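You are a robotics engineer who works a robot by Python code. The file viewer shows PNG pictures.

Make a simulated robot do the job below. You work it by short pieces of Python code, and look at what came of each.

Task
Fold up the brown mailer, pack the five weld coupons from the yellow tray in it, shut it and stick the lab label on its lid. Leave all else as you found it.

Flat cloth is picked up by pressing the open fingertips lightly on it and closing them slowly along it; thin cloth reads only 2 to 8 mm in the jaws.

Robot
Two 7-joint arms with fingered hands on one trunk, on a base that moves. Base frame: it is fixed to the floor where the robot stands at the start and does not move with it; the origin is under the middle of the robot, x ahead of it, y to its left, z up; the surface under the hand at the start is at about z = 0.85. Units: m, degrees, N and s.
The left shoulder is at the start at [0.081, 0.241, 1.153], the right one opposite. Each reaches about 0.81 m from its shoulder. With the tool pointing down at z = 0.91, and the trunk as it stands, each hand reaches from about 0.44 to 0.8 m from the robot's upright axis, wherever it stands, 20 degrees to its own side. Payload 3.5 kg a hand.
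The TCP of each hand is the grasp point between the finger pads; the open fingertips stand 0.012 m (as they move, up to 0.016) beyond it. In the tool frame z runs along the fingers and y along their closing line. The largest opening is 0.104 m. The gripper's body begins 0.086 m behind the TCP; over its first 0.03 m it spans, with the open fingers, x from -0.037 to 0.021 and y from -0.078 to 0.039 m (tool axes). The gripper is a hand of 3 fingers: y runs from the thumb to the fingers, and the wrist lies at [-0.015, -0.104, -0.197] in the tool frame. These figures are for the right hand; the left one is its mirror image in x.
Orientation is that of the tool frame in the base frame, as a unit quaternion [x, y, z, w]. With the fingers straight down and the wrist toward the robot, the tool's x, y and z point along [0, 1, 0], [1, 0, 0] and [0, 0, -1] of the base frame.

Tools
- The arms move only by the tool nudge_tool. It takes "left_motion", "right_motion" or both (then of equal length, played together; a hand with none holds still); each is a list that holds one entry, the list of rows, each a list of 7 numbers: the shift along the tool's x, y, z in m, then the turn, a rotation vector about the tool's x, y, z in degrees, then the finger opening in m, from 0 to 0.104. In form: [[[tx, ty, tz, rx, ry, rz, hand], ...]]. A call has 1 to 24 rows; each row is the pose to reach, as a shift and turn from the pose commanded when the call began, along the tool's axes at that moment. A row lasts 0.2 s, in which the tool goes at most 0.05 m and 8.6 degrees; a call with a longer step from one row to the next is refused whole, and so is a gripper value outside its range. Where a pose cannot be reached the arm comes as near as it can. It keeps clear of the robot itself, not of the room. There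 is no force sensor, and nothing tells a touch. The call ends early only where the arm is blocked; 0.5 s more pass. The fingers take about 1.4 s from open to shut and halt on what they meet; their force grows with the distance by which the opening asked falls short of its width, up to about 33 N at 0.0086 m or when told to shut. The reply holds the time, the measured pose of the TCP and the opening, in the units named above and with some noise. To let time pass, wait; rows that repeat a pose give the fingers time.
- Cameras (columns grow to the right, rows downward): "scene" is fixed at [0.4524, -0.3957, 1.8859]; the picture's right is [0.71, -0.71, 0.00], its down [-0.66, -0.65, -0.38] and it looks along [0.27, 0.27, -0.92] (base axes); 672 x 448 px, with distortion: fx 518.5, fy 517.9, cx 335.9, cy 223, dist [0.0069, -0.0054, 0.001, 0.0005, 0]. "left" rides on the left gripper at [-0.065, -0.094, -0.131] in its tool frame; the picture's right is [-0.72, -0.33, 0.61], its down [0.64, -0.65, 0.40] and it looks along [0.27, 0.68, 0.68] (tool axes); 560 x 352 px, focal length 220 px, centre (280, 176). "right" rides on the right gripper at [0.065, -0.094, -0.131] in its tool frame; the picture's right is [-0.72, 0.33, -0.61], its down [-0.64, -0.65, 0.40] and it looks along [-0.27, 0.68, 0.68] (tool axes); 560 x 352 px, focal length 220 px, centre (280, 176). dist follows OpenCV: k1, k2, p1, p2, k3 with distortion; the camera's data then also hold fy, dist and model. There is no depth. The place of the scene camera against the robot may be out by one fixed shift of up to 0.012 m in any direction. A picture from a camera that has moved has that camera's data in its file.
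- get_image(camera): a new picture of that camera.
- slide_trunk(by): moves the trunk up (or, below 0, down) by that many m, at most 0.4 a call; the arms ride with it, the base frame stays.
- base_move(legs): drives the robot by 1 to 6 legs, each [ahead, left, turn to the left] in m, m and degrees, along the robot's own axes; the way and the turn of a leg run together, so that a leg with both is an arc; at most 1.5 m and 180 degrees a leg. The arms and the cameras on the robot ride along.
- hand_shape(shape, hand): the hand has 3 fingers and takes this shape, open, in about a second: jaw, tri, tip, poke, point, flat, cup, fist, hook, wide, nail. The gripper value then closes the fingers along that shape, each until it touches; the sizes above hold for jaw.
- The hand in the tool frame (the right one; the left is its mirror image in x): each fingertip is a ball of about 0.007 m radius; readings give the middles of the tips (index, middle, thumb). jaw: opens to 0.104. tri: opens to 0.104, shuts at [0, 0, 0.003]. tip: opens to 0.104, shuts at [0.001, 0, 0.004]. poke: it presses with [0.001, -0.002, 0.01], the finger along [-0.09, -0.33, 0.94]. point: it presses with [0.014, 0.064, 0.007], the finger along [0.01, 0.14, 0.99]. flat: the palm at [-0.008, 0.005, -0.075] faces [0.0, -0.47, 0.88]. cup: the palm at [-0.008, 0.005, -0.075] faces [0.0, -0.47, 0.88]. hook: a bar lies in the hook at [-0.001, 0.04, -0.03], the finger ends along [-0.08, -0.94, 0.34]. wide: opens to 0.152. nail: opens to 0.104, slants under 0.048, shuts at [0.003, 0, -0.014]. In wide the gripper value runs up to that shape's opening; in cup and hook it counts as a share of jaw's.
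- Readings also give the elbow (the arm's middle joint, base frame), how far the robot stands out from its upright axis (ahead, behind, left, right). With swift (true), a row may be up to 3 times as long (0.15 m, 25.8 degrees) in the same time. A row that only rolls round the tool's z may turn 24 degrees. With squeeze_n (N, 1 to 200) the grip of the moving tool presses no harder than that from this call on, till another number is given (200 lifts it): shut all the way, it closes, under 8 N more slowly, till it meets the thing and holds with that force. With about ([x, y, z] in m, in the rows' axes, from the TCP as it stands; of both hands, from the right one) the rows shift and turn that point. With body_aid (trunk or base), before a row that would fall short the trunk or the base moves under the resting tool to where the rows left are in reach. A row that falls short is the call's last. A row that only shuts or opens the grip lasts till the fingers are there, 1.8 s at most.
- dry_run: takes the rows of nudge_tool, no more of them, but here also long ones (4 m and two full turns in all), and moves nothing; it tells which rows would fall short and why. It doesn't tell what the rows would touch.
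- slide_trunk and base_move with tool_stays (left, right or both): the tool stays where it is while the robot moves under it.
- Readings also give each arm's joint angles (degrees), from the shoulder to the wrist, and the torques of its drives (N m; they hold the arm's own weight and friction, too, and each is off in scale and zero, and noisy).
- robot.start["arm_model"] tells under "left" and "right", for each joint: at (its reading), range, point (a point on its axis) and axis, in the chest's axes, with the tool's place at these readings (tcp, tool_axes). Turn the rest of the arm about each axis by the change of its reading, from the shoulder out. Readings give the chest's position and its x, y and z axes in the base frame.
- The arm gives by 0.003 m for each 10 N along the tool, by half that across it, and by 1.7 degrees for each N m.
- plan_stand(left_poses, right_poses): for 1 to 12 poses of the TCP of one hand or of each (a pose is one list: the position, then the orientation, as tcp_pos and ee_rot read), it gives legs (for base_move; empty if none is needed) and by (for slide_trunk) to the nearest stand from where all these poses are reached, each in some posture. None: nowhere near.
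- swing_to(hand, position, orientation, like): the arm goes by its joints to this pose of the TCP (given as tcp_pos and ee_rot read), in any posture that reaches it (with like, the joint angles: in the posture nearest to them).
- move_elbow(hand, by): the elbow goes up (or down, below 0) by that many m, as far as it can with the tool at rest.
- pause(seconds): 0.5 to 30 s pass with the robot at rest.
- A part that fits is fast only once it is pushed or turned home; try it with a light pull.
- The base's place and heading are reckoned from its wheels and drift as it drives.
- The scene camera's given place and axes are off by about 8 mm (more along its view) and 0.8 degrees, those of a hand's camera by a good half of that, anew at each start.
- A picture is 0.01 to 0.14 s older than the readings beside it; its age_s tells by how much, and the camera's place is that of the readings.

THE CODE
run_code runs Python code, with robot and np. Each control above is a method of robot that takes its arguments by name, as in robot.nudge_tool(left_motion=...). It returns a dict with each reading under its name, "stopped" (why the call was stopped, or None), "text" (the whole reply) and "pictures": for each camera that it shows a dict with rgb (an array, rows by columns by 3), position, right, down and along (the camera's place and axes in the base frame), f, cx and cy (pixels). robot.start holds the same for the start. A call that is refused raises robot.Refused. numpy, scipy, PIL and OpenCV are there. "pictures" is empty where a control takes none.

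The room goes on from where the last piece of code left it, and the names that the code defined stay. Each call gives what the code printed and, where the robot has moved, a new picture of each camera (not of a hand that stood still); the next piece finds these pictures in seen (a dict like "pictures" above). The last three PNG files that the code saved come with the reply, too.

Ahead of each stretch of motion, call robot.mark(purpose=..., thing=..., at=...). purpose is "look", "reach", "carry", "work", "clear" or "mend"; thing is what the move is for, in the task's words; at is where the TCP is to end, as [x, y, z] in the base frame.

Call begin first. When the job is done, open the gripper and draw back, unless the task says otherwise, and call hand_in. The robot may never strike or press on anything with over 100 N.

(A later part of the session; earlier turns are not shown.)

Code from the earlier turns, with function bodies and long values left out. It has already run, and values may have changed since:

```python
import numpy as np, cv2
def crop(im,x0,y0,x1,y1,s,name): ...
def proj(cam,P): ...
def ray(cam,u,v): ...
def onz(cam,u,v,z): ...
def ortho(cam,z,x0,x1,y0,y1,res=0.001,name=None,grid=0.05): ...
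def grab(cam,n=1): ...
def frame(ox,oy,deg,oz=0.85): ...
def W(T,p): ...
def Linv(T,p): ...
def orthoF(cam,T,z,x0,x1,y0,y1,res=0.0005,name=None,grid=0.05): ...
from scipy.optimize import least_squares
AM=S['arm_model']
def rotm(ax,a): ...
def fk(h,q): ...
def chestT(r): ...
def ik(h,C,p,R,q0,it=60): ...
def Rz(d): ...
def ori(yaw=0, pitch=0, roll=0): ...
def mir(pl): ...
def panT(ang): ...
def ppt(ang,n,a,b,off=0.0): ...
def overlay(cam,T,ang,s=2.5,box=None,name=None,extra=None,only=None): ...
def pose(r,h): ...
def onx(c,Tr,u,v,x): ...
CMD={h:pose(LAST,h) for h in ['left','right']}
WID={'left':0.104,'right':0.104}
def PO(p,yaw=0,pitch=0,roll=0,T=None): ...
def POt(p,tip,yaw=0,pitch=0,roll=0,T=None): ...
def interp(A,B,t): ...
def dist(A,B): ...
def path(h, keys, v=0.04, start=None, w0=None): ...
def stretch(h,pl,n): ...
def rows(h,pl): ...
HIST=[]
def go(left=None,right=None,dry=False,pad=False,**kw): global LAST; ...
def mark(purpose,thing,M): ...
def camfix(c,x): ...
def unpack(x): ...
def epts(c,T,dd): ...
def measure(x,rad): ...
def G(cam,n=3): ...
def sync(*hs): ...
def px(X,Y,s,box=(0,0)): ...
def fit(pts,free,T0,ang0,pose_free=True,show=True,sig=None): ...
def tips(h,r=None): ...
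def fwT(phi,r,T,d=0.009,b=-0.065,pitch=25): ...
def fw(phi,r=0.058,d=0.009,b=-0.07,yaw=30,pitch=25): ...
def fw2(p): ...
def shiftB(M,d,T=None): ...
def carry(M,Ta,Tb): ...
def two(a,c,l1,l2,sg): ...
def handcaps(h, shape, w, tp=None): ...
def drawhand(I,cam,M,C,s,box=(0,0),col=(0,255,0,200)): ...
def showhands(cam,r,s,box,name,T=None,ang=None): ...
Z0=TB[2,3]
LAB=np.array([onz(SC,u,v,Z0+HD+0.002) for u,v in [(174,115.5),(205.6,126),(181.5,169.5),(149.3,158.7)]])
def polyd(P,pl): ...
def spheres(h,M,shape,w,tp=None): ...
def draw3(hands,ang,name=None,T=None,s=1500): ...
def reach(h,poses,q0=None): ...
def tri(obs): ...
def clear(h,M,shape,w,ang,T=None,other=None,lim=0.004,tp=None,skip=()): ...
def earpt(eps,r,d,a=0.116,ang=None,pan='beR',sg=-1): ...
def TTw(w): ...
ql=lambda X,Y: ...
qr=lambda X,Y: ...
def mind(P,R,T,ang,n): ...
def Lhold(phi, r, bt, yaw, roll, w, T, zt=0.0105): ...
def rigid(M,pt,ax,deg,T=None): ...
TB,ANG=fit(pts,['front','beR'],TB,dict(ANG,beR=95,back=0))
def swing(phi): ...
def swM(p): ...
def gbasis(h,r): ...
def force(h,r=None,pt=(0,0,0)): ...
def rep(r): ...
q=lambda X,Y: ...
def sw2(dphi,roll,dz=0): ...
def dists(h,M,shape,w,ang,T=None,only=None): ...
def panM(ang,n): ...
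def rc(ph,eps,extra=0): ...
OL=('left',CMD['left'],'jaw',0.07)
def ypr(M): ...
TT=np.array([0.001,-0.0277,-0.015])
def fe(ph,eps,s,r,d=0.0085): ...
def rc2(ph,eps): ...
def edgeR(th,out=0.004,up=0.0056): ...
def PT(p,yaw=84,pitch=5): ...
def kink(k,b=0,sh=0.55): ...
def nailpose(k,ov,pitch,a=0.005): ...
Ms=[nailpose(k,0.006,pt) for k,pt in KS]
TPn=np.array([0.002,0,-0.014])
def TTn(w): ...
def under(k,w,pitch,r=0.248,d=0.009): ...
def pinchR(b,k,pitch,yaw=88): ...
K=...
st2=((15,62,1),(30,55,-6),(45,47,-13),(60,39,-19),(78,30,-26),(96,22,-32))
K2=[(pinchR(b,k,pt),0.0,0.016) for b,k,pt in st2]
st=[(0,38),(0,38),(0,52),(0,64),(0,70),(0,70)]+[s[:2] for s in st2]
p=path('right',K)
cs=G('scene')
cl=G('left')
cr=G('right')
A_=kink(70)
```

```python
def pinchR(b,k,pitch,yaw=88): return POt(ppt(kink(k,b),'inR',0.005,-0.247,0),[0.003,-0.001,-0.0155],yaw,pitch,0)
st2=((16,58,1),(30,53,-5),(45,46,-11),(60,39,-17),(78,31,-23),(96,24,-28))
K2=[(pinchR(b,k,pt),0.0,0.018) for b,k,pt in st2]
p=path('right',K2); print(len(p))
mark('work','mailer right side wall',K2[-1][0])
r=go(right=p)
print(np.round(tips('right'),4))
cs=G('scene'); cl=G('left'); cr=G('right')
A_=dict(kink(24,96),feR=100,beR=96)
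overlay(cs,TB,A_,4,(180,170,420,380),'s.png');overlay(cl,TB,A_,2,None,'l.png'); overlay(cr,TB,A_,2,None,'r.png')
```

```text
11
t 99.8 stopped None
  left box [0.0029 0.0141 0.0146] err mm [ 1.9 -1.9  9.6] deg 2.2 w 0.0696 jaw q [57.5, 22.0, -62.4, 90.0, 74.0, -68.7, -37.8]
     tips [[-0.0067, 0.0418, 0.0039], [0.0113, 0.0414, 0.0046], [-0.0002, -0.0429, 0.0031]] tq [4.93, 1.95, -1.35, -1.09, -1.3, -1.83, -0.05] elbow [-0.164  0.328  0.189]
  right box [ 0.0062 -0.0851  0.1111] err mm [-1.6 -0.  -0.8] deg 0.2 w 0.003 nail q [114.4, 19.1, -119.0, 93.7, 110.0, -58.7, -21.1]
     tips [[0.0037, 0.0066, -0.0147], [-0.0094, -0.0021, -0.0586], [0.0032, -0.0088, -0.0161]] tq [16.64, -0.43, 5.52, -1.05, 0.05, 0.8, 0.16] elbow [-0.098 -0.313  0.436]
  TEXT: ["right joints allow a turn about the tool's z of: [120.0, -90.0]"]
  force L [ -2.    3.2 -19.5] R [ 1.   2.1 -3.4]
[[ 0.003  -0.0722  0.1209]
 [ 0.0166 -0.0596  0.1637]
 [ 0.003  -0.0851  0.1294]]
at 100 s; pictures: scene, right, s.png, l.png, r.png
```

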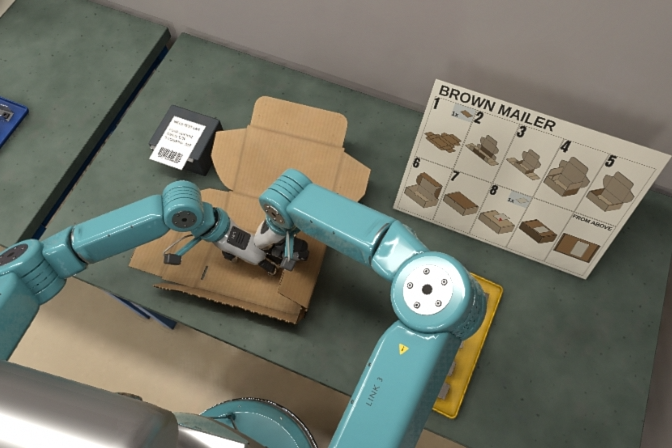

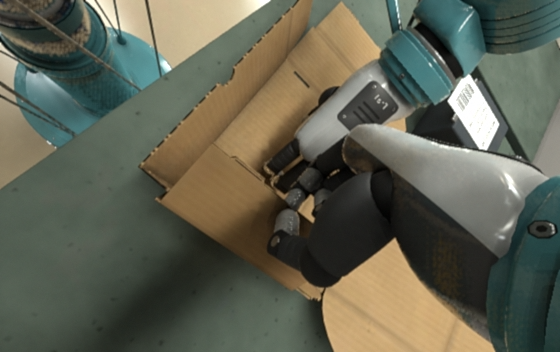

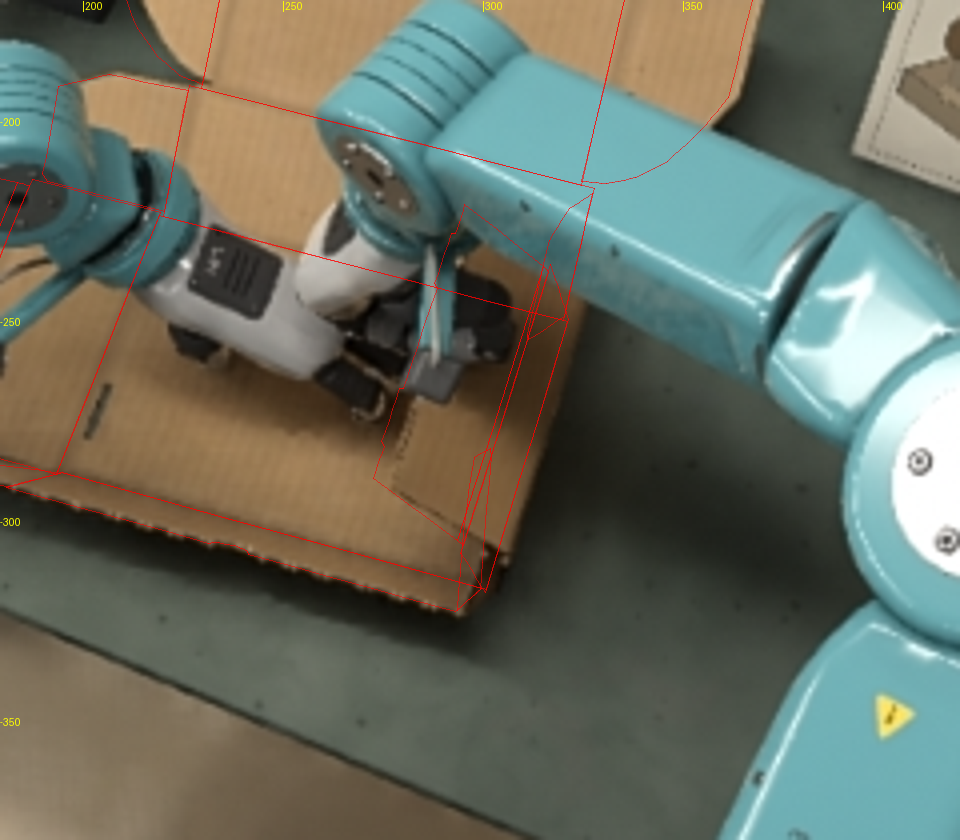

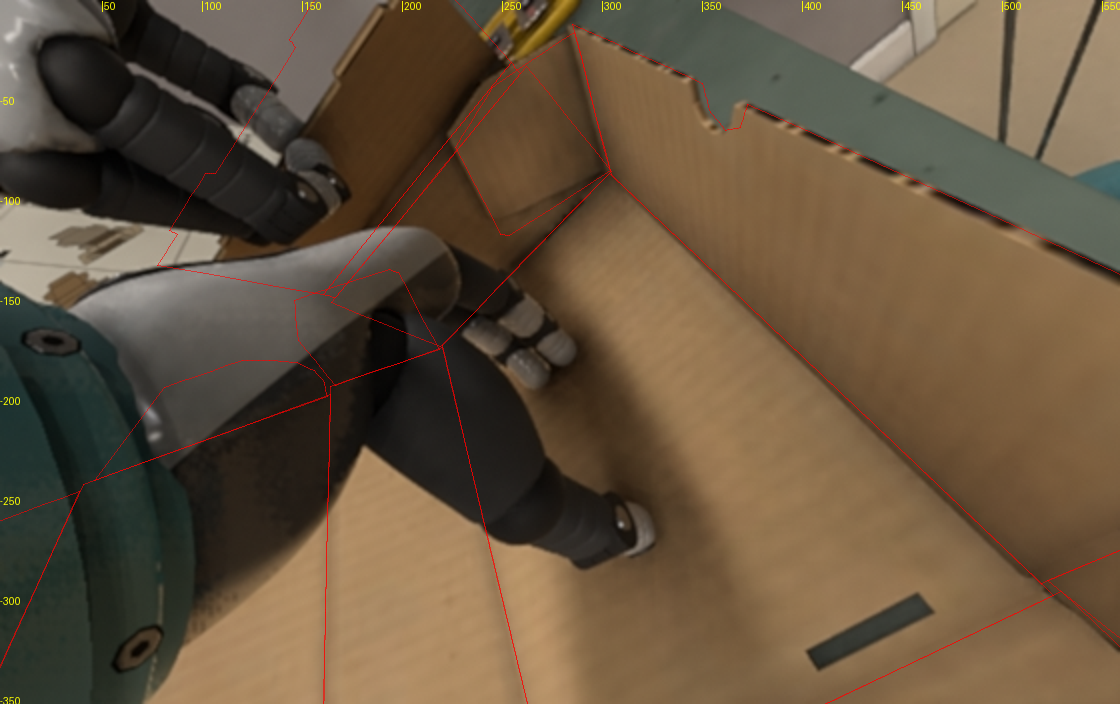

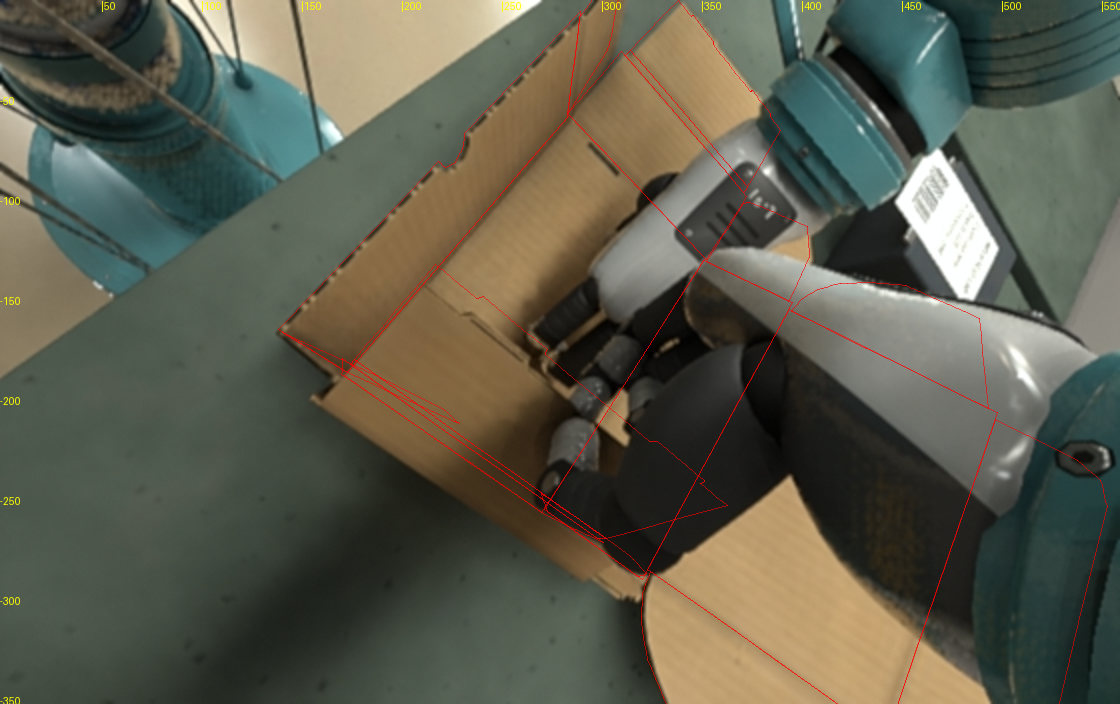

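```python
def jt(w,h='right'):
    y=w/2+0.0075; s=1 if h=='right' else -1
    return np.array([[0.006*s,y,0.004],[-0.011*s,y,0.004],[0,-y,0.0025]])
def two_pt(pf,pt,roll,k=0,h='right',T=None,x0=(0,10,0.06)):
    # finger k at pf, thumb at pt (box frame), given roll
    def f(x):
        M=POt(pf,jt(x[2],h)[k],x[0],x[1],roll,T=T); return (Linv(TB if T is None else T,W(M,jt(x[2],h)[2]))-pt)*1000
    s=least_squares(f,x0,x_scale=[1,1,0.001]); x=s.x
    return POt(pf,jt(x[2],h)[k],x[0],x[1],roll,T=T),x[2],np.round(x[:2])
def sd(b,t1,t2,**k): return dict(ANG,outR=b,stR=t1,inR=t2,**k)
def fwp(ph,z,b): return np.array([-0.074-(0.0085+(z-0.00125)*np.cos(np.radians(ph)))/np.sin(np.radians(ph)),b,z])
up=dict(front=90,back=90,feR=90,beR=90)
S=[(sd(32,21,17,back=62),0,'outR',0.170,-0.012,[-0.118,-0.150,0.03],55),
   (sd(55,21,17,back=62,feR=76,beR=72),0,'outR',0.173,-0.012,[-0.118,-0.128,0.045],52),
   (sd(80,21,17,back=62,feR=86,beR=86),0,'outR',0.175,-0.012,[-0.114,-0.104,0.055],48),
   (sd(88,21,17,**up),0,'outR',0.178,-0.008,fwp(90,0.056,-0.098),45),
   (sd(90,30,22,**up),0,'inR',0.203,-0.008,fwp(90,0.06,-0.096),42),
   (sd(90,48,37,**up),0,'inR',0.206,-0.008,fwp(90,0.06,-0.094),22),
   (sd(90,62,45,**up),1,'inR',0.203,-0.008,fwp(90,0.06,-0.09),5),
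   (sd(90,73,62,**up),1,'inR',0.213,-0.008,fwp(90,0.056,-0.088),-5),
   (sd(90,84,78,**up),1,'inR',0.224,-0.008,fwp(90,0.05,-0.088),-12),
   (sd(90,90,90,**up),1,'inR',0.229,-0.008,fwp(90,0.046,-0.088),-14)]
Ms=[]
for A_,k,pn,b,a,pt,roll in S:
    pf=ppt(A_,pn,a,-b,-0.0085); M,w,yp=two_pt(pf,np.array(pt),roll,k); Ms.append(M)
    print(A_['outR'],A_['stR']+A_['inR'],np.round(pf,3),'w',round(w,3),yp,roll,clear('right',M,'jaw',w,A_,lim=0.003))
print(reach('right',Ms,q0=HIST[29]['right_joint angles']))
print(AM['right']['range'])
```

```text
32 38 [-0.012 -0.166  0.023] w 0.092 [-11.  -6.] 55 index2|outR:-1 index2|stR:-1 index1|outR:0 index2|inR:0 index1|stR:1 middle1|table:2
55 38 [-0.012 -0.155  0.044] w 0.094 [-17.  -2.] 52 index1|outR:0
80 38 [-0.012 -0.133  0.059] w 0.091 [-19.   0.] 48 index1|outR:0
88 38 [-0.008 -0.125  0.064] w 0.065 [-24.   4.] 45 thumb1|front:-1 index1|outR:0
90 52 [-0.008 -0.11   0.092] w 0.067 [-15.  21.] 42 thumb1|front:-1 index1|inR:0 middle1|stR:3 middle1|outR:3
90 85 [-0.008 -0.099  0.089] w 0.065 [-9. 21.] 22 middle1|stR:-2 middle1|inR:-2 thumb1|front:-1 middle1|outR:-0 index1|inR:0
90 107 [-0.008 -0.098  0.084] w 0.063 [ 2. 20.] 5 thumb1|front:-1 middle1|inR:0
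90 135 [-0.008 -0.089  0.07 ] w 0.06 [ 8. 11.] -5 thumb1|front:-1 middle1|inR:0 thumb1|inR:3
90 162 [-0.008 -0.09   0.051] w 0.059 [ 7. -0.] -12 thumb1|front:-1 middle1|inR:0 thumb2|front:1
90 180 [-0.008 -0.099  0.041] w 0.06 [ 0. -5.] -14 thumb2|front:-1 thumb1|front:-1 middle1|inR:0 middle2|inR:2
[15, 8, 3, 4, 4, 2, 4, 9, 9, 8]
[[-66.0, 170.0], [-23.0, 147.0], [-147.0, 147.0], [2.0, 144.0], [-164.0, 164.0], [-115.0, 115.0], [-172.0, 172.0]]
at 100 s; pictures: none, as the robot has not moved
```

```python
K=[(POt([0.005,-0.105,0.135],TPn,88,-20,0),0.02,0.02),(POt([0.005,-0.125,0.168],TPn,88,-8,0),0.05,0.03)]
p=path('right',K); print(len(p))
print(clear('right',K[-1][0],'jaw',0.104,kink(38,32),other=OL,lim=0.02))
mark('clear','mailer right side wall',K[-1][0])
r=go(right=p)
r=robot.hand_shape(shape='jaw',hand='right'); LAST=r; WID['right']=0.104; print(r['stopped'],r['right_shape'],r['right_gripper_width'])
cs=G('scene'); cl=G('left'); cr=G('right')
ANG.update(outR=32,stR=21,inR=17,feR=64,beR=57,back=31)
overlay(cs,TB,ANG,3,(130,90,460,420),'s.png');overlay(cl,TB,ANG,2,None,'l.png'); overlay(cr,TB,ANG,2,None,'r.png')
```

```text
4

t 101.1 stopped None
  left box [0.003  0.014  0.0144] err mm [ 2.  -2.   9.4] deg 2.1 w 0.0691 jaw q [57.4, 21.8, -62.5, 89.6, 73.9, -68.6, -37.9]
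     tips [[-0.0054, 0.0417, 0.0028], [0.0107, 0.0412, 0.0026], [-0.0002, -0.0429, 0.0031]] tq [4.65, 2.97, -0.8, -1.11, -1.32, -1.88, -0.05] elbow [-0.165  0.325  0.19 ]
  right box [ 0.006  -0.1257  0.1536] err mm [-1.   1.4 -0.6] deg 0.2 w 0.0445 nail q [112.8, 42.1, -111.6, 103.3, 116.4, -52.5, -36.3]
     tips [[0.001, 0.0293, -0.0125], [-0.0092, -0.0031, -0.0506], [0.0012, -0.0306, -0.0122]] tq [15.18, -0.79, 6.15, -1.18, 0.11, 0.39, 0.25] elbow [-0.141 -0.422  0.419]
  TEXT: ["right joints allow a turn about the tool's z of: [200.0, -150.0]"]
  force L [ -1.8   4.3 -18.5] R [ 0.5 -0.4 -1.4]
None jaw 0.0965
at 103 s; pictures: scene, right, s.png, l.png, r.png
```

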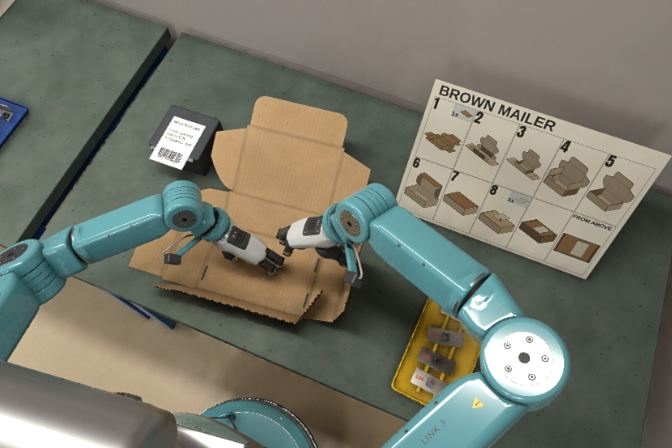

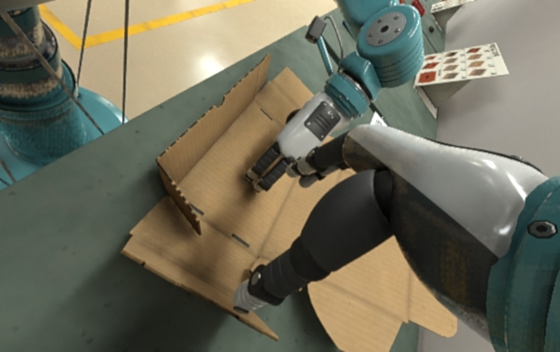

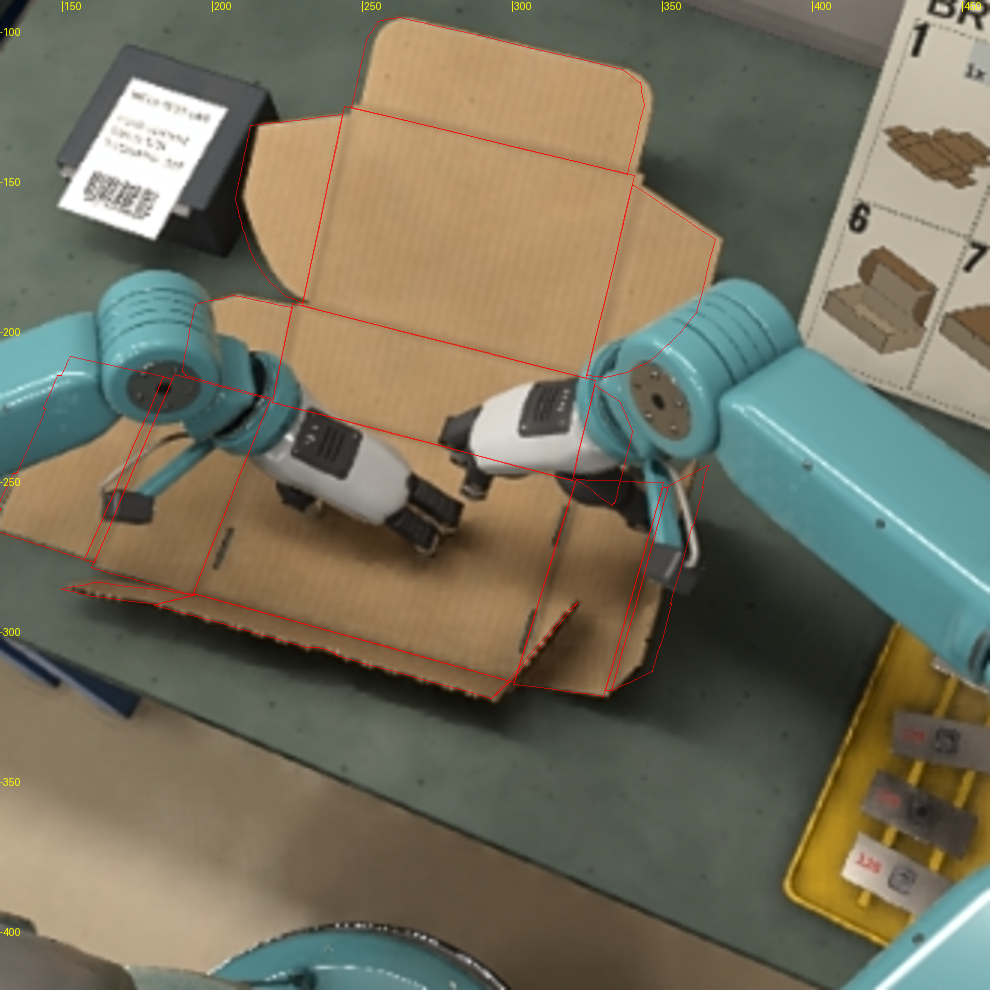

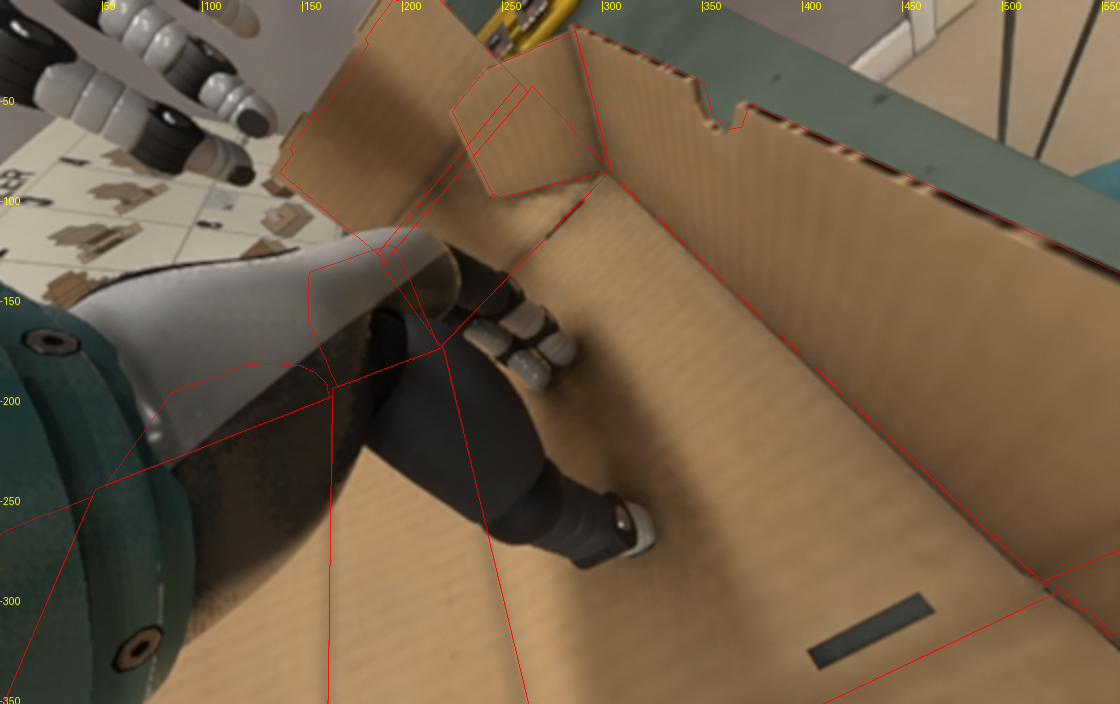

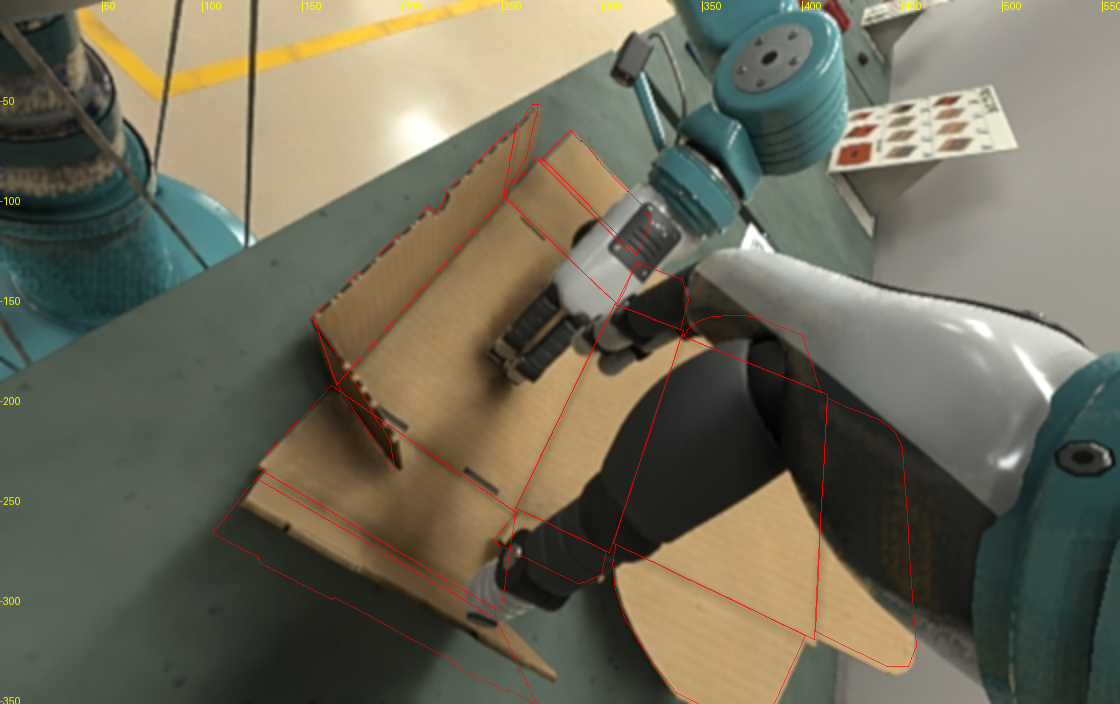

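```python
ANG.update(outR=32,stR=25,inR=20,feR=64,beR=57,back=31,front=68,feL=-4)
RH=PO([0.0,-0.022,0.005],90,-3); ORt=('right',RH,'jaw',0.07)
print('RH',clear('right',shiftB(RH,[0,0,0.009]),'jaw',0.07,ANG,lim=0.01),reach('right',[RH]))
def bl(ph,eps,s,r,d=0.0085): return ppt(dict(back=ph,beL=eps),'beL',0.074+s,0.112+r,-d)
wL=0.05
KE=[(31,0,0.058,0.084,0.011,-8,-6,-65),(31,0,0.058,0.05,0.011,-8,-6,-65),(45,4,0.056,0.05,0.009,-8,-4,-64),(55,20,0.052,0.05,0.0085,-9,0,-62),(55,45,0.05,0.05,0.0085,-10,2,-60),(49,75,0.048,0.05,0.0085,-10,3,-58),(41,100,0.047,0.05,0.0085,-10,4,-58),(35,126,0.046,0.05,0.0085,-10,4,-58)]
ME=[]
for ph,e,s_,r_,d_,yw,pt,rl in KE:
    p=bl(ph,e,s_,r_,d_); M=POt(p,jt(wL,'left')[0],yw,pt,rl); ME.append(M)
    print(ph,e,np.round(p,3),clear('left',M,'jaw',wL,dict(ANG,back=ph,beL=e),other=ORt,lim=0.008))
print(reach('left',ME))
def LH(ph,s,bt,roll,th):
    pf=ppt({'back':ph},'back',0.074+s,bt,-0.0085); return two_pt(pf,np.array(th),roll,0,'left')
th=[0.007,0.107,0.0105]
for ph,s_,bt,rl in [(31,0.057,0.098,-62),(45,0.054,0.098,-58),(62,0.049,0.098,-55),(76,0.046,0.098,-53),(90,0.043,0.098,-52)]:
    M,w,yp=LH(ph,s_,bt,rl,th)
    for e in (58,):
        print(ph,round(w,3),yp,np.round(Linv(TB,W(M,jt(w,'left')[1])),3),clear('left',M,'jaw',w,dict(ANG,back=ph,beL=e,front=90 if ph>70 else 68,feL=0),other=ORt if ph<70 else None,lim=0.008),reach('left',[M]))
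draw3([('left',M,'jaw',w)],dict(ANG,back=90,beL=58,front=90,feL=0),'d.png')
```

```text
RH index1|base:-2 middle1|base:-2 index1|table:1 middle1|table:1 thumb1|base:3 thumb1|table:6 [47]
31 0 [0.129 0.196 0.022] middle3|LABEL:-15 index3|LABEL:-15 index2|LABEL:-14 middle2|LABEL:-14 palm|LABEL:-12 index1|LABEL:-8 middle1|LABEL:-7 middle1|table:-1 middle2|table:3
31 0 [0.129 0.162 0.022] middle3|LABEL:-15 index3|LABEL:-15 palm|LABEL:-15 middle2|LABEL:-10 index2|LABEL:-2 middle1|table:-1 index1|beL:2 index2|beL:3 middle2|table:3
45 4 [0.117 0.163 0.037] middle3|LABEL:-10 index3|LABEL:-8 middle2|LABEL:-8 palm|LABEL:-2 index2|LABEL:-1 index1|beL:1 index2|beL:2
55 20 [0.096 0.162 0.049] index1|beL:0 index2|beL:5
55 45 [0.079 0.153 0.059] index1|beL:0 index2|beL:8
49 75 [0.071 0.133 0.068] index1|beL:0
41 100 [0.076 0.112 0.07 ] index1|beL:0 middle1|beL:6
35 126 [0.086 0.089 0.065] middle1|beL:-1 index1|beL:0
[56, 54, 55, 56, 54, 48, 47, 50]
31 0.106 [-2.  4.] [0.129 0.106 0.008] index2|beL:-6 index2|back:-6 index1|back:-3 index1|beL:-3 thumb1|base:0 middle1|table:1 index2|lid:1 index1|lid:2 index3|beL:2 index2|duL:2 thumb1|table:3 thumb1|outL:3 index1|duL:3 thumb3|beL:5 middle2|table:7 thumb2|outL:7 [56]
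45 0.099 [-2.  9.] [0.121 0.107 0.019] index2|back:-6 index2|beL:-6 index1|back:-3 index1|beL:-2 thumb3|beL:-2 thumb1|base:0 index3|beL:0 thumb1|table:3 thumb1|outL:3 index2|lid:3 index1|lid:4 index2|duL:4 index1|duL:5 thumb2|beL:6 [52]
62 0.087 [-3. 15.] [0.108 0.108 0.027] index2|beL:-5 index2|back:-5 index1|back:-1 index1|beL:-1 thumb1|base:-0 index3|beL:0 thumb3|beL:1 thumb1|table:2 thumb1|outL:3 thumb2|beL:6 index2|duL:7 index2|lid:7 index1|lid:8 [48]
76 0.078 [-3. 19.] [0.098 0.108 0.031] index2|back:-3 index2|beL:-3 thumb1|base:0 index1|back:0 index1|beL:1 thumb1|table:3 index3|duL:3 thumb1|outL:3 index2|duL:4 thumb3|beL:4 index3|beL:4 index3|back:7 middle1|back:8 [45]
90 0.068 [-3. 21.] [0.088 0.108 0.032] thumb1|base:-0 index1|back:0 thumb3|beL:0 index2|beL:1 index2|back:1 index3|duL:1 index1|beL:2 thumb1|table:2 thumb1|outL:3 index2|duL:5 middle1|back:5 middle1|beL:6 [44]
at 103 s; pictures: d.png
```

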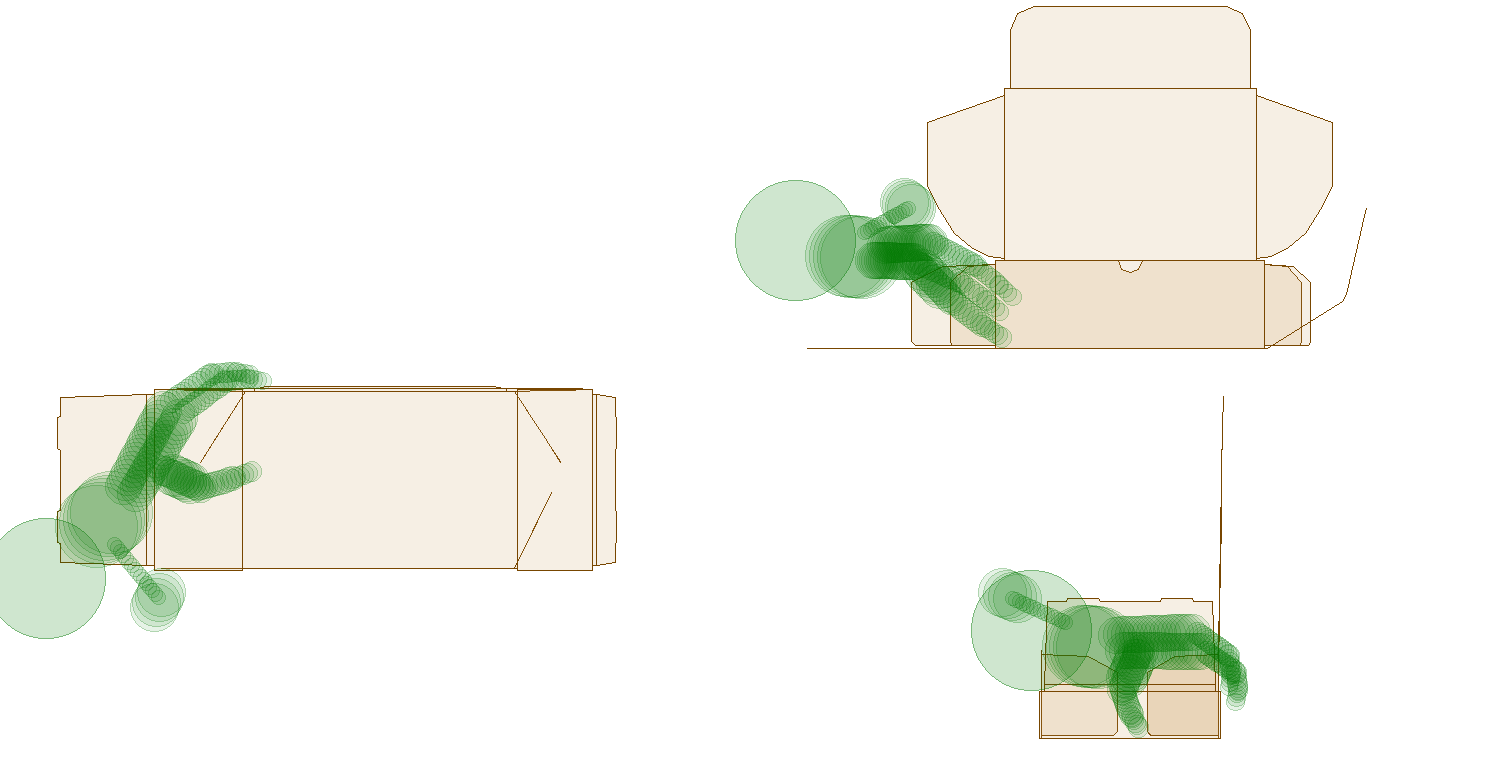

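```python
def labd(h,M,shape,w):
    P,R,N=spheres(h,M,shape,w); d=np.hypot(polyd(P[:,:2],LAB[:,:2]).clip(0),P[:,2]-Z0-0.077)-R; return round(d.min()*1000)
wL=0.06
KE=[(31,0,0.058,0.083,0.0115,12,0,-64),(31,0,0.058,0.05,0.0115,10,0,-64),(45,4,0.056,0.05,0.009,8,0,-63),(55,20,0.052,0.05,0.0085,4,2,-62),(55,45,0.05,0.05,0.0085,0,3,-60),(49,75,0.048,0.05,0.0085,-3,3,-58),(41,100,0.047,0.05,0.0085,-5,4,-58),(35,126,0.046,0.05,0.0085,-6,4,-58)]
ME=[]
for ph,e,s_,r_,d_,yw,pt,rl in KE:
    p=bl(ph,e,s_,r_,d_); M=POt(p,jt(wL,'left')[0],yw,pt,rl); ME.append(M)
    print(ph,e,np.round(p,3),'lab',labd('left',M,'jaw',wL),clear('left',M,'jaw',wL,dict(ANG,back=ph,beL=e),other=ORt,lim=0.008,skip=('LABEL',)))
print(reach('left',ME))
sync('left')
La=PO([0.005,0.05,0.05],-78,2,-6); Lb=PO([0.03,0.15,0.085],-40,10,-35); Lc=POt([0.108,0.197,0.05],jt(wL,'left')[0],8,2,-62)
pl=path('left',[(La,0.06,0.03),(Lb,0.06,0.045),(Lc,wL,0.04),(ME[0],wL,0.02)])
Ra=PO([0.0,-0.07,0.12],90,-5); Rb=PO([0.0,-0.028,0.05],90,-3)
pr=path('right',[(shiftB(CMD['right'],[0,0.004,0]),0.09,0.002),(Ra,0.07,0.015),(Rb,0.07,0.018),(shiftB(RH,[0,0,0.015]),0.07,0.012),(RH,0.07,0.008)])
n=max(len(pl),len(pr)); print(len(pl),len(pr))
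pl2=stretch('left',pl,n); pr2=stretch('right',pr,n)
for (Ml,wl),(Mr,wr) in zip(pl2,pr2):
    print(np.round(Linv(TB,Ml[:3,3]),3),np.round(Linv(TB,Mr[:3,3]),3),'lab',labd('left',Ml,'jaw',wl),clear('left',Ml,'jaw',wl,ANG,other=('right',Mr,'jaw',wr),lim=0.008,skip=('LABEL',)),'|',clear('right',Mr,'jaw',wr,ANG,lim=0.008,skip=('table',)))
print(reach('left',[m for m,w in pl2]))
go(left=pl2,right=pr2,dry=True)
```

```text
31 0 [0.13  0.195 0.021] lab 28 middle1|table:-1 middle2|table:4 thumb1|outL:6 thumb1|stL:7
31 0 [0.13  0.162 0.021] lab 25 middle1|table:-1 index2|beL:-1 index1|beL:0 middle2|table:4 thumb1|outL:6
45 4 [0.117 0.163 0.037] lab 20 index2|beL:-1 index1|beL:-1
55 20 [0.096 0.162 0.049] lab 31 index1|beL:0 index2|beL:3
55 45 [0.079 0.153 0.059] lab 46 index1|beL:0 index2|beL:7
49 75 [0.071 0.133 0.068] lab 57 index1|beL:0
41 100 [0.076 0.112 0.07 ] lab 59 index1|beL:0 middle1|beL:7
35 126 [0.086 0.089 0.065] lab 55 middle1|beL:-0 index1|beL:0
[56, 55, 51, 47, 43, 40, 42, 45]
17 17
[0.004 0.032 0.032] [ 0.007 -0.125  0.154] lab 157  | 
[0.005 0.05  0.05 ] [ 0.007 -0.123  0.154] lab 154  | 
[0.009 0.067 0.056] [ 0.006 -0.112  0.147] lab 139  | 
[0.013 0.083 0.062] [ 0.004 -0.102  0.14 ] lab 128  | 
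[0.017 0.1   0.068] [ 0.003 -0.091  0.134] lab 121  | 
[0.022 0.117 0.073] [ 0.001 -0.081  0.127] lab 109  | 
[0.026 0.133 0.079] [-0.   -0.07  0.12] lab 93  | 
[0.03  0.15  0.085] [-0.    -0.062  0.106] lab 81  | 
[0.036 0.157 0.079] [-0.    -0.053  0.092] lab 65  | 
[0.041 0.164 0.074] [-0.    -0.045  0.078] lab 50  | 
[0.047 0.171 0.068] [ 0.    -0.036  0.064] lab 37  | 
[0.053 0.177 0.062] [ 0.    -0.028  0.05 ] lab 28  | 
[0.059 0.184 0.057] [ 0.    -0.026  0.04 ] lab 25  | 
[0.064 0.191 0.051] [ 0.    -0.024  0.03 ] lab 23  | 
[0.07  0.198 0.045] [-0.    -0.022  0.02 ] lab 22  | index1|base:4 middle1|base:4
[0.081 0.196 0.031] [-0.    -0.022  0.013] lab 21 index1|beL:7 | index1|base:-3 middle1|base:-3 thumb1|base:2
[0.092 0.193 0.018] [-0.    -0.022  0.005] lab 28 middle1|table:-1 middle2|table:4 thumb1|outL:6 thumb1|stL:7 | middle1|base:-6 index1|base:-6 thumb1|base:-6 index2|base:2 middle2|base:2
[47, 48, 49, 50, 50, 51, 51, 52, 51, 51, 51, 50, 50, 49, 49, 52, 56]
17 rows; every row is in reach
left fingertips at the last pose, as now bent (base frame): [[0.585, 0.191, 0.866], [0.581, 0.198, 0.851], [0.52, 0.137, 0.862]]
right fingertips at the last pose, as now bent (base frame): [[0.55, -0.019, 0.849], [0.563, -0.009, 0.848], [0.613, -0.116, 0.858]]
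at 105 s; pictures: scene
```

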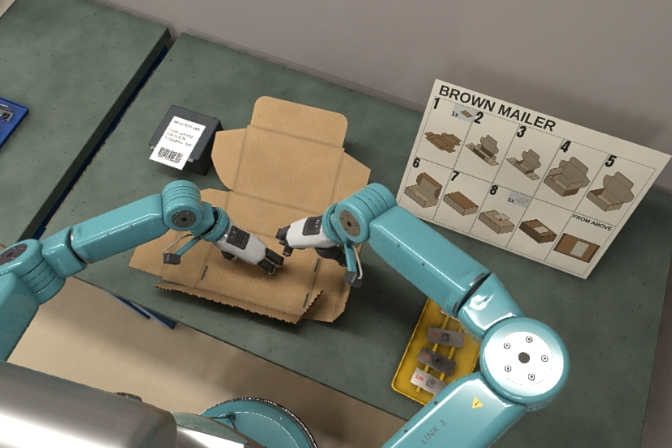

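```python
ME[0]=POt(bl(31,0,0.06,0.082,0.011),jt(wL,'left')[0],12,0,-64); ME[1]=POt(bl(31,0,0.06,0.047,0.011),jt(wL,'left')[0],10,0,-64)
pl=path('left',[(La,0.06,0.03),(Lb,0.06,0.045),(Lc,wL,0.04),(ME[0],wL,0.02)])
mark('reach','mailer back left ear',ME[0])
r=go(left=pl,right=pr,squeeze_n=200)
print(np.round(tips('left'),4),np.round(tips('right'),4))
cs=G('scene'); cl=G('left'); cr=G('right')
overlay(cs,TB,ANG,3,(110,90,440,420),'s.png');overlay(cl,TB,ANG,2,None,'l.png'); overlay(cr,TB,ANG,2,None,'r.png')
```

```text
t 108.5 stopped None
  left box [0.0918 0.1946 0.0162] err mm [-1.3  2.3 -2.9] deg 2.1 w 0.0577 jaw q [24.1, 43.6, -33.6, 89.1, 89.8, -21.2, 24.4]
     tips [[-0.0061, 0.0362, 0.0032], [0.0107, 0.034, 0.003], [-0.0008, -0.0374, 0.0035]] tq [5.47, 5.53, 3.8, 1.44, -0.39, 0.01, -0.16] elbow [-0.306  0.432  0.151]
  right box [ 0.0018 -0.0191  0.0143] err mm [1.8 2.9 9.3] deg 1.5 w 0.0666 jaw q [93.5, 24.9, -114.1, 91.5, 107.9, -32.8, -35.7]
     tips [[0.006, 0.0414, 0.0039], [-0.0107, 0.0394, 0.0035], [-0.0002, -0.0426, 0.0028]] tq [7.55, 0.23, -0.15, -1.39, -1.06, -0.89, -0.06] elbow [-0.099 -0.344  0.334]
  TEXT: ["left joints allow a turn about the tool's z of: [0.0, 0.0]", "right joints allow a turn about the tool's z of: [0.0, -130.0]"]
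  force L [ 2.1 -0.6 -6.6] R [  2.   -0.2 -21.5]
[[0.1284 0.1965 0.02  ]
 [0.1246 0.204  0.0053]
 [0.056  0.1835 0.0153]] [[-0.0043  0.0221  0.0093]
 [ 0.0124  0.0202  0.0098]
 [ 0.0021 -0.0618  0.0126]]
at 109 s; pictures: scene, right, left, s.png, l.png, r.png
```

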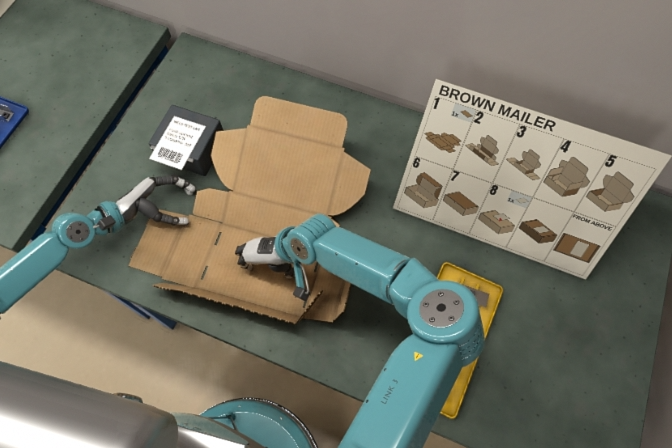

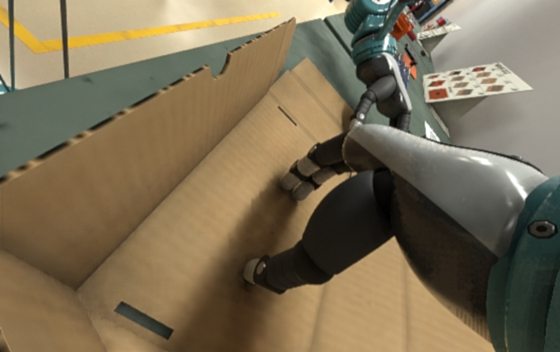

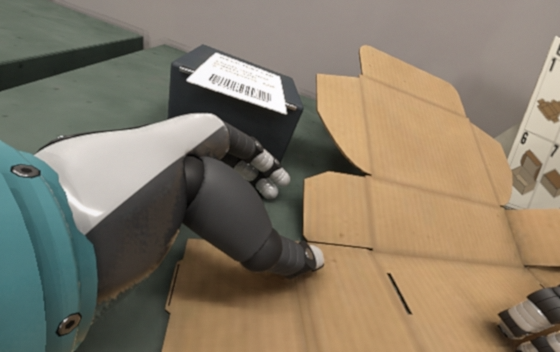

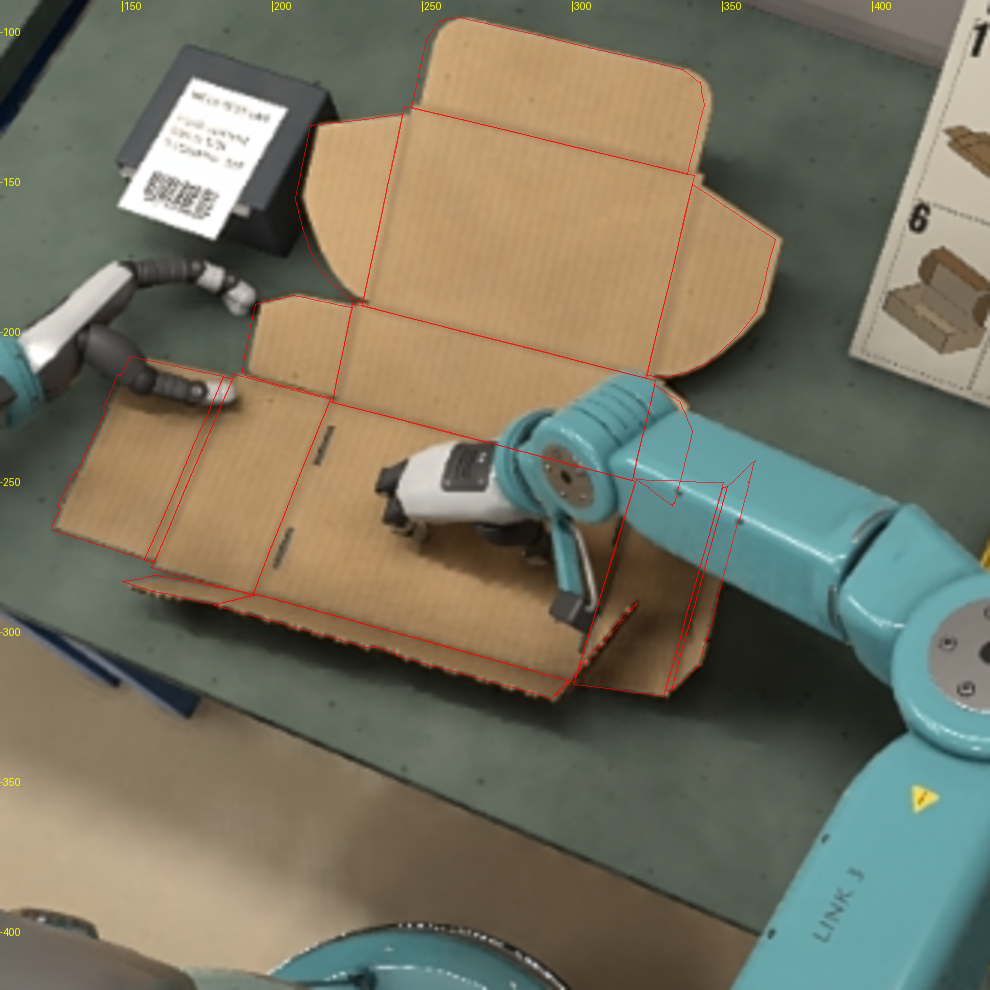

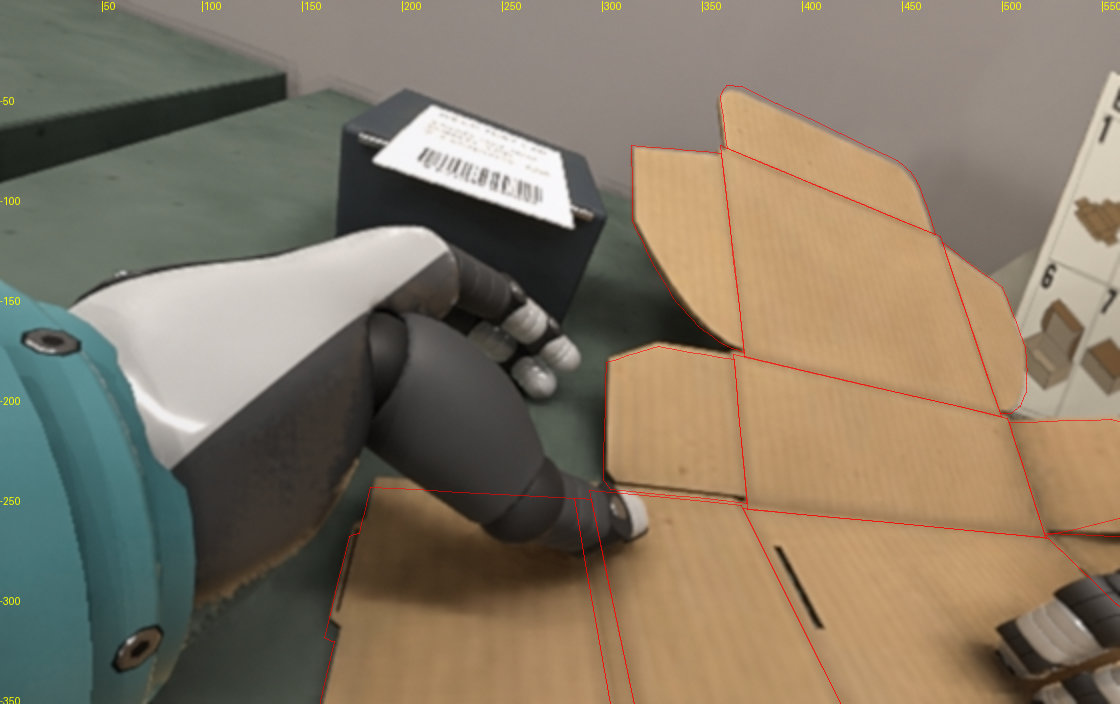

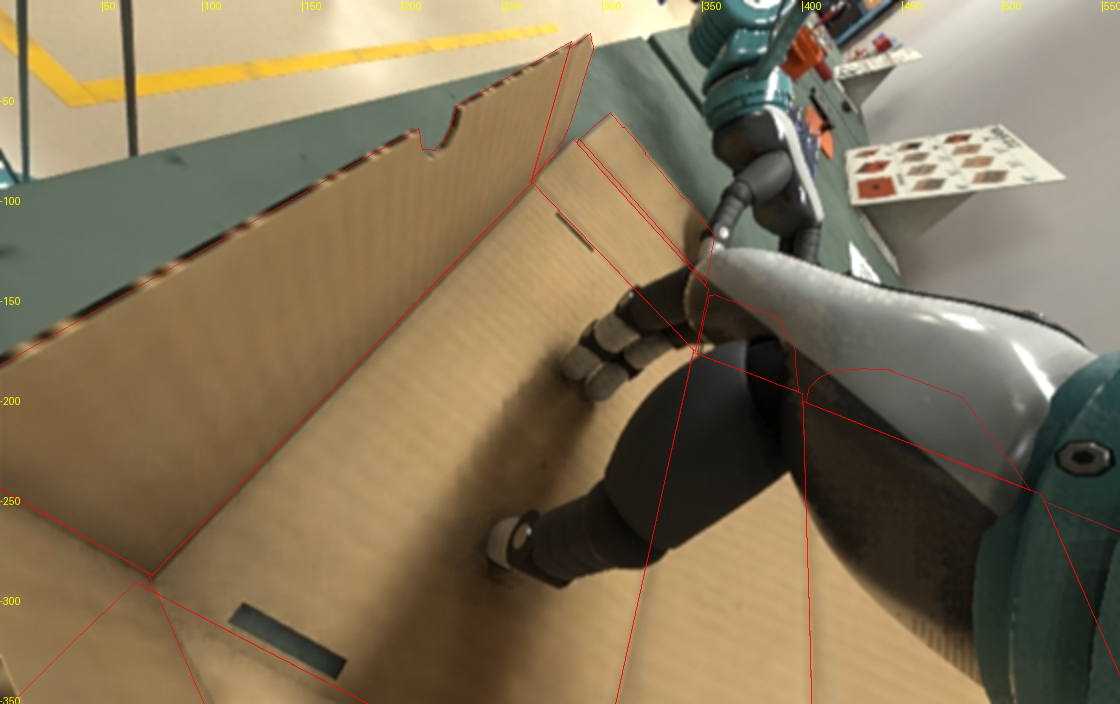

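```python
g=robot.get_image(camera='left'); print([k for k in g.keys()]); print(g['text'][:1500])
print(LAST['text'])
```

```text
['stopped', 'text', 'taken', 'pictures']
taken
clock: 108.5
left_tcp_pos: [0.5526, 0.168, 0.8675]
left_ee_rot: [0.346, 0.785, -0.208, 0.47]
left_gripper_width: 0.0577
left_shape: jaw
left_fingertips: [[-0.0061, 0.0362, 0.0032], [0.0107, 0.034, 0.003], [-0.0008, -0.0374, 0.0035]]
left_joint angles: [24.1, 43.6, -33.6, 89.1, 89.8, -21.2, 24.4]
left_joint torques: [5.47, 5.53, 3.8, 1.44, -0.39, 0.01, -0.16]
left_elbow: [0.0887, 0.1711, 1.0019]
right_tcp_pos: [0.5833, -0.0619, 0.8656]
right_ee_rot: [-0.264, 0.965, -0.012, 0.006]
right_gripper_width: 0.0666
right_shape: jaw
right_fingertips: [[0.006, 0.0414, 0.0039], [-0.0107, 0.0394, 0.0035], [-0.0002, -0.0426, 0.0028]]
right_joint angles: [93.5, 24.9, -114.1, 91.5, 107.9, -32.8, -35.7]
right_joint torques: [7.55, 0.23, -0.15, -1.39, -1.06, -0.89, -0.06]
right_elbow: [0.6612, -0.3926, 1.1853]
left joints allow a turn about the tool's z of: [0.0, 0.0]
right joints allow a turn about the tool's z of: [0.0, -130.0]
trunk travel left (down, up): [-0.31, 0.445]
robot x, y, heading: [0.1917, -0.2808, 32.1]
stands out: [0.609, 0.24, 0.513, 0.417]
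chest position: [0.2216, -0.2611, 1.2168]
chest axes: [[0.8436, 0.524, -0.1173], [-0.5276, 0.8495, 0.0005], [0.0999, 0.0615, 0.9931]]
at 109 s; pictures: none, as the robot has not moved
```

```python
p=path('left',[(shiftB(ME[1],[0.001,0,0.001]),wL,0.012),(ME[2],wL,0.012)])
mark('work','mailer back left ear',ME[-1])
r=go(left=p)
print(np.round(tips('left'),4))
cs=G('scene'); cl=G('left')
A_=dict(ANG,back=43,beL=7)
overlay(cs,TB,A_,4,(110,90,360,320),'s.png');overlay(cl,TB,A_,2,None,'l.png')
```

```text
t 110.1 stopped None
  left box [0.0774 0.1656 0.0272] err mm [-2.1  2.1 -6.3] deg 2.5 w 0.0615 jaw q [25.3, 44.4, -36.2, 94.1, 82.4, -23.1, 32.1]
     tips [[-0.0062, 0.0387, 0.0034], [0.0104, 0.0371, 0.0037], [-0.0008, -0.0374, 0.0035]] tq [8.83, 5.33, 5.62, 3.76, 0.31, 0.53, -0.08] elbow [-0.305  0.434  0.153]
  right box [ 0.0021 -0.0191  0.0142] err mm [2.1 2.9 9.2] deg 1.9 w 0.0677 jaw q [93.6, 25.2, -114.2, 91.9, 107.6, -32.4, -35.6]
     tips [[0.0056, 0.0419, 0.0045], [-0.011, 0.0414, 0.0032], [-0.0002, -0.0426, 0.0028]] tq [7.69, -0.51, -0.68, -1.18, -1.03, -0.88, 0.21] elbow [-0.097 -0.346  0.333]
  TEXT: ["left joints allow a turn about the tool's z of: [0.0, 0.0]"]
  force L [-1.   0.5  0.3] R [  1.1   0.8 -22.2]
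[[0.1165 0.1651 0.0307]
 [0.1138 0.1727 0.0161]
 [0.0408 0.157  0.0264]]
at 110 s; pictures: scene, left, s.png, l.png
```

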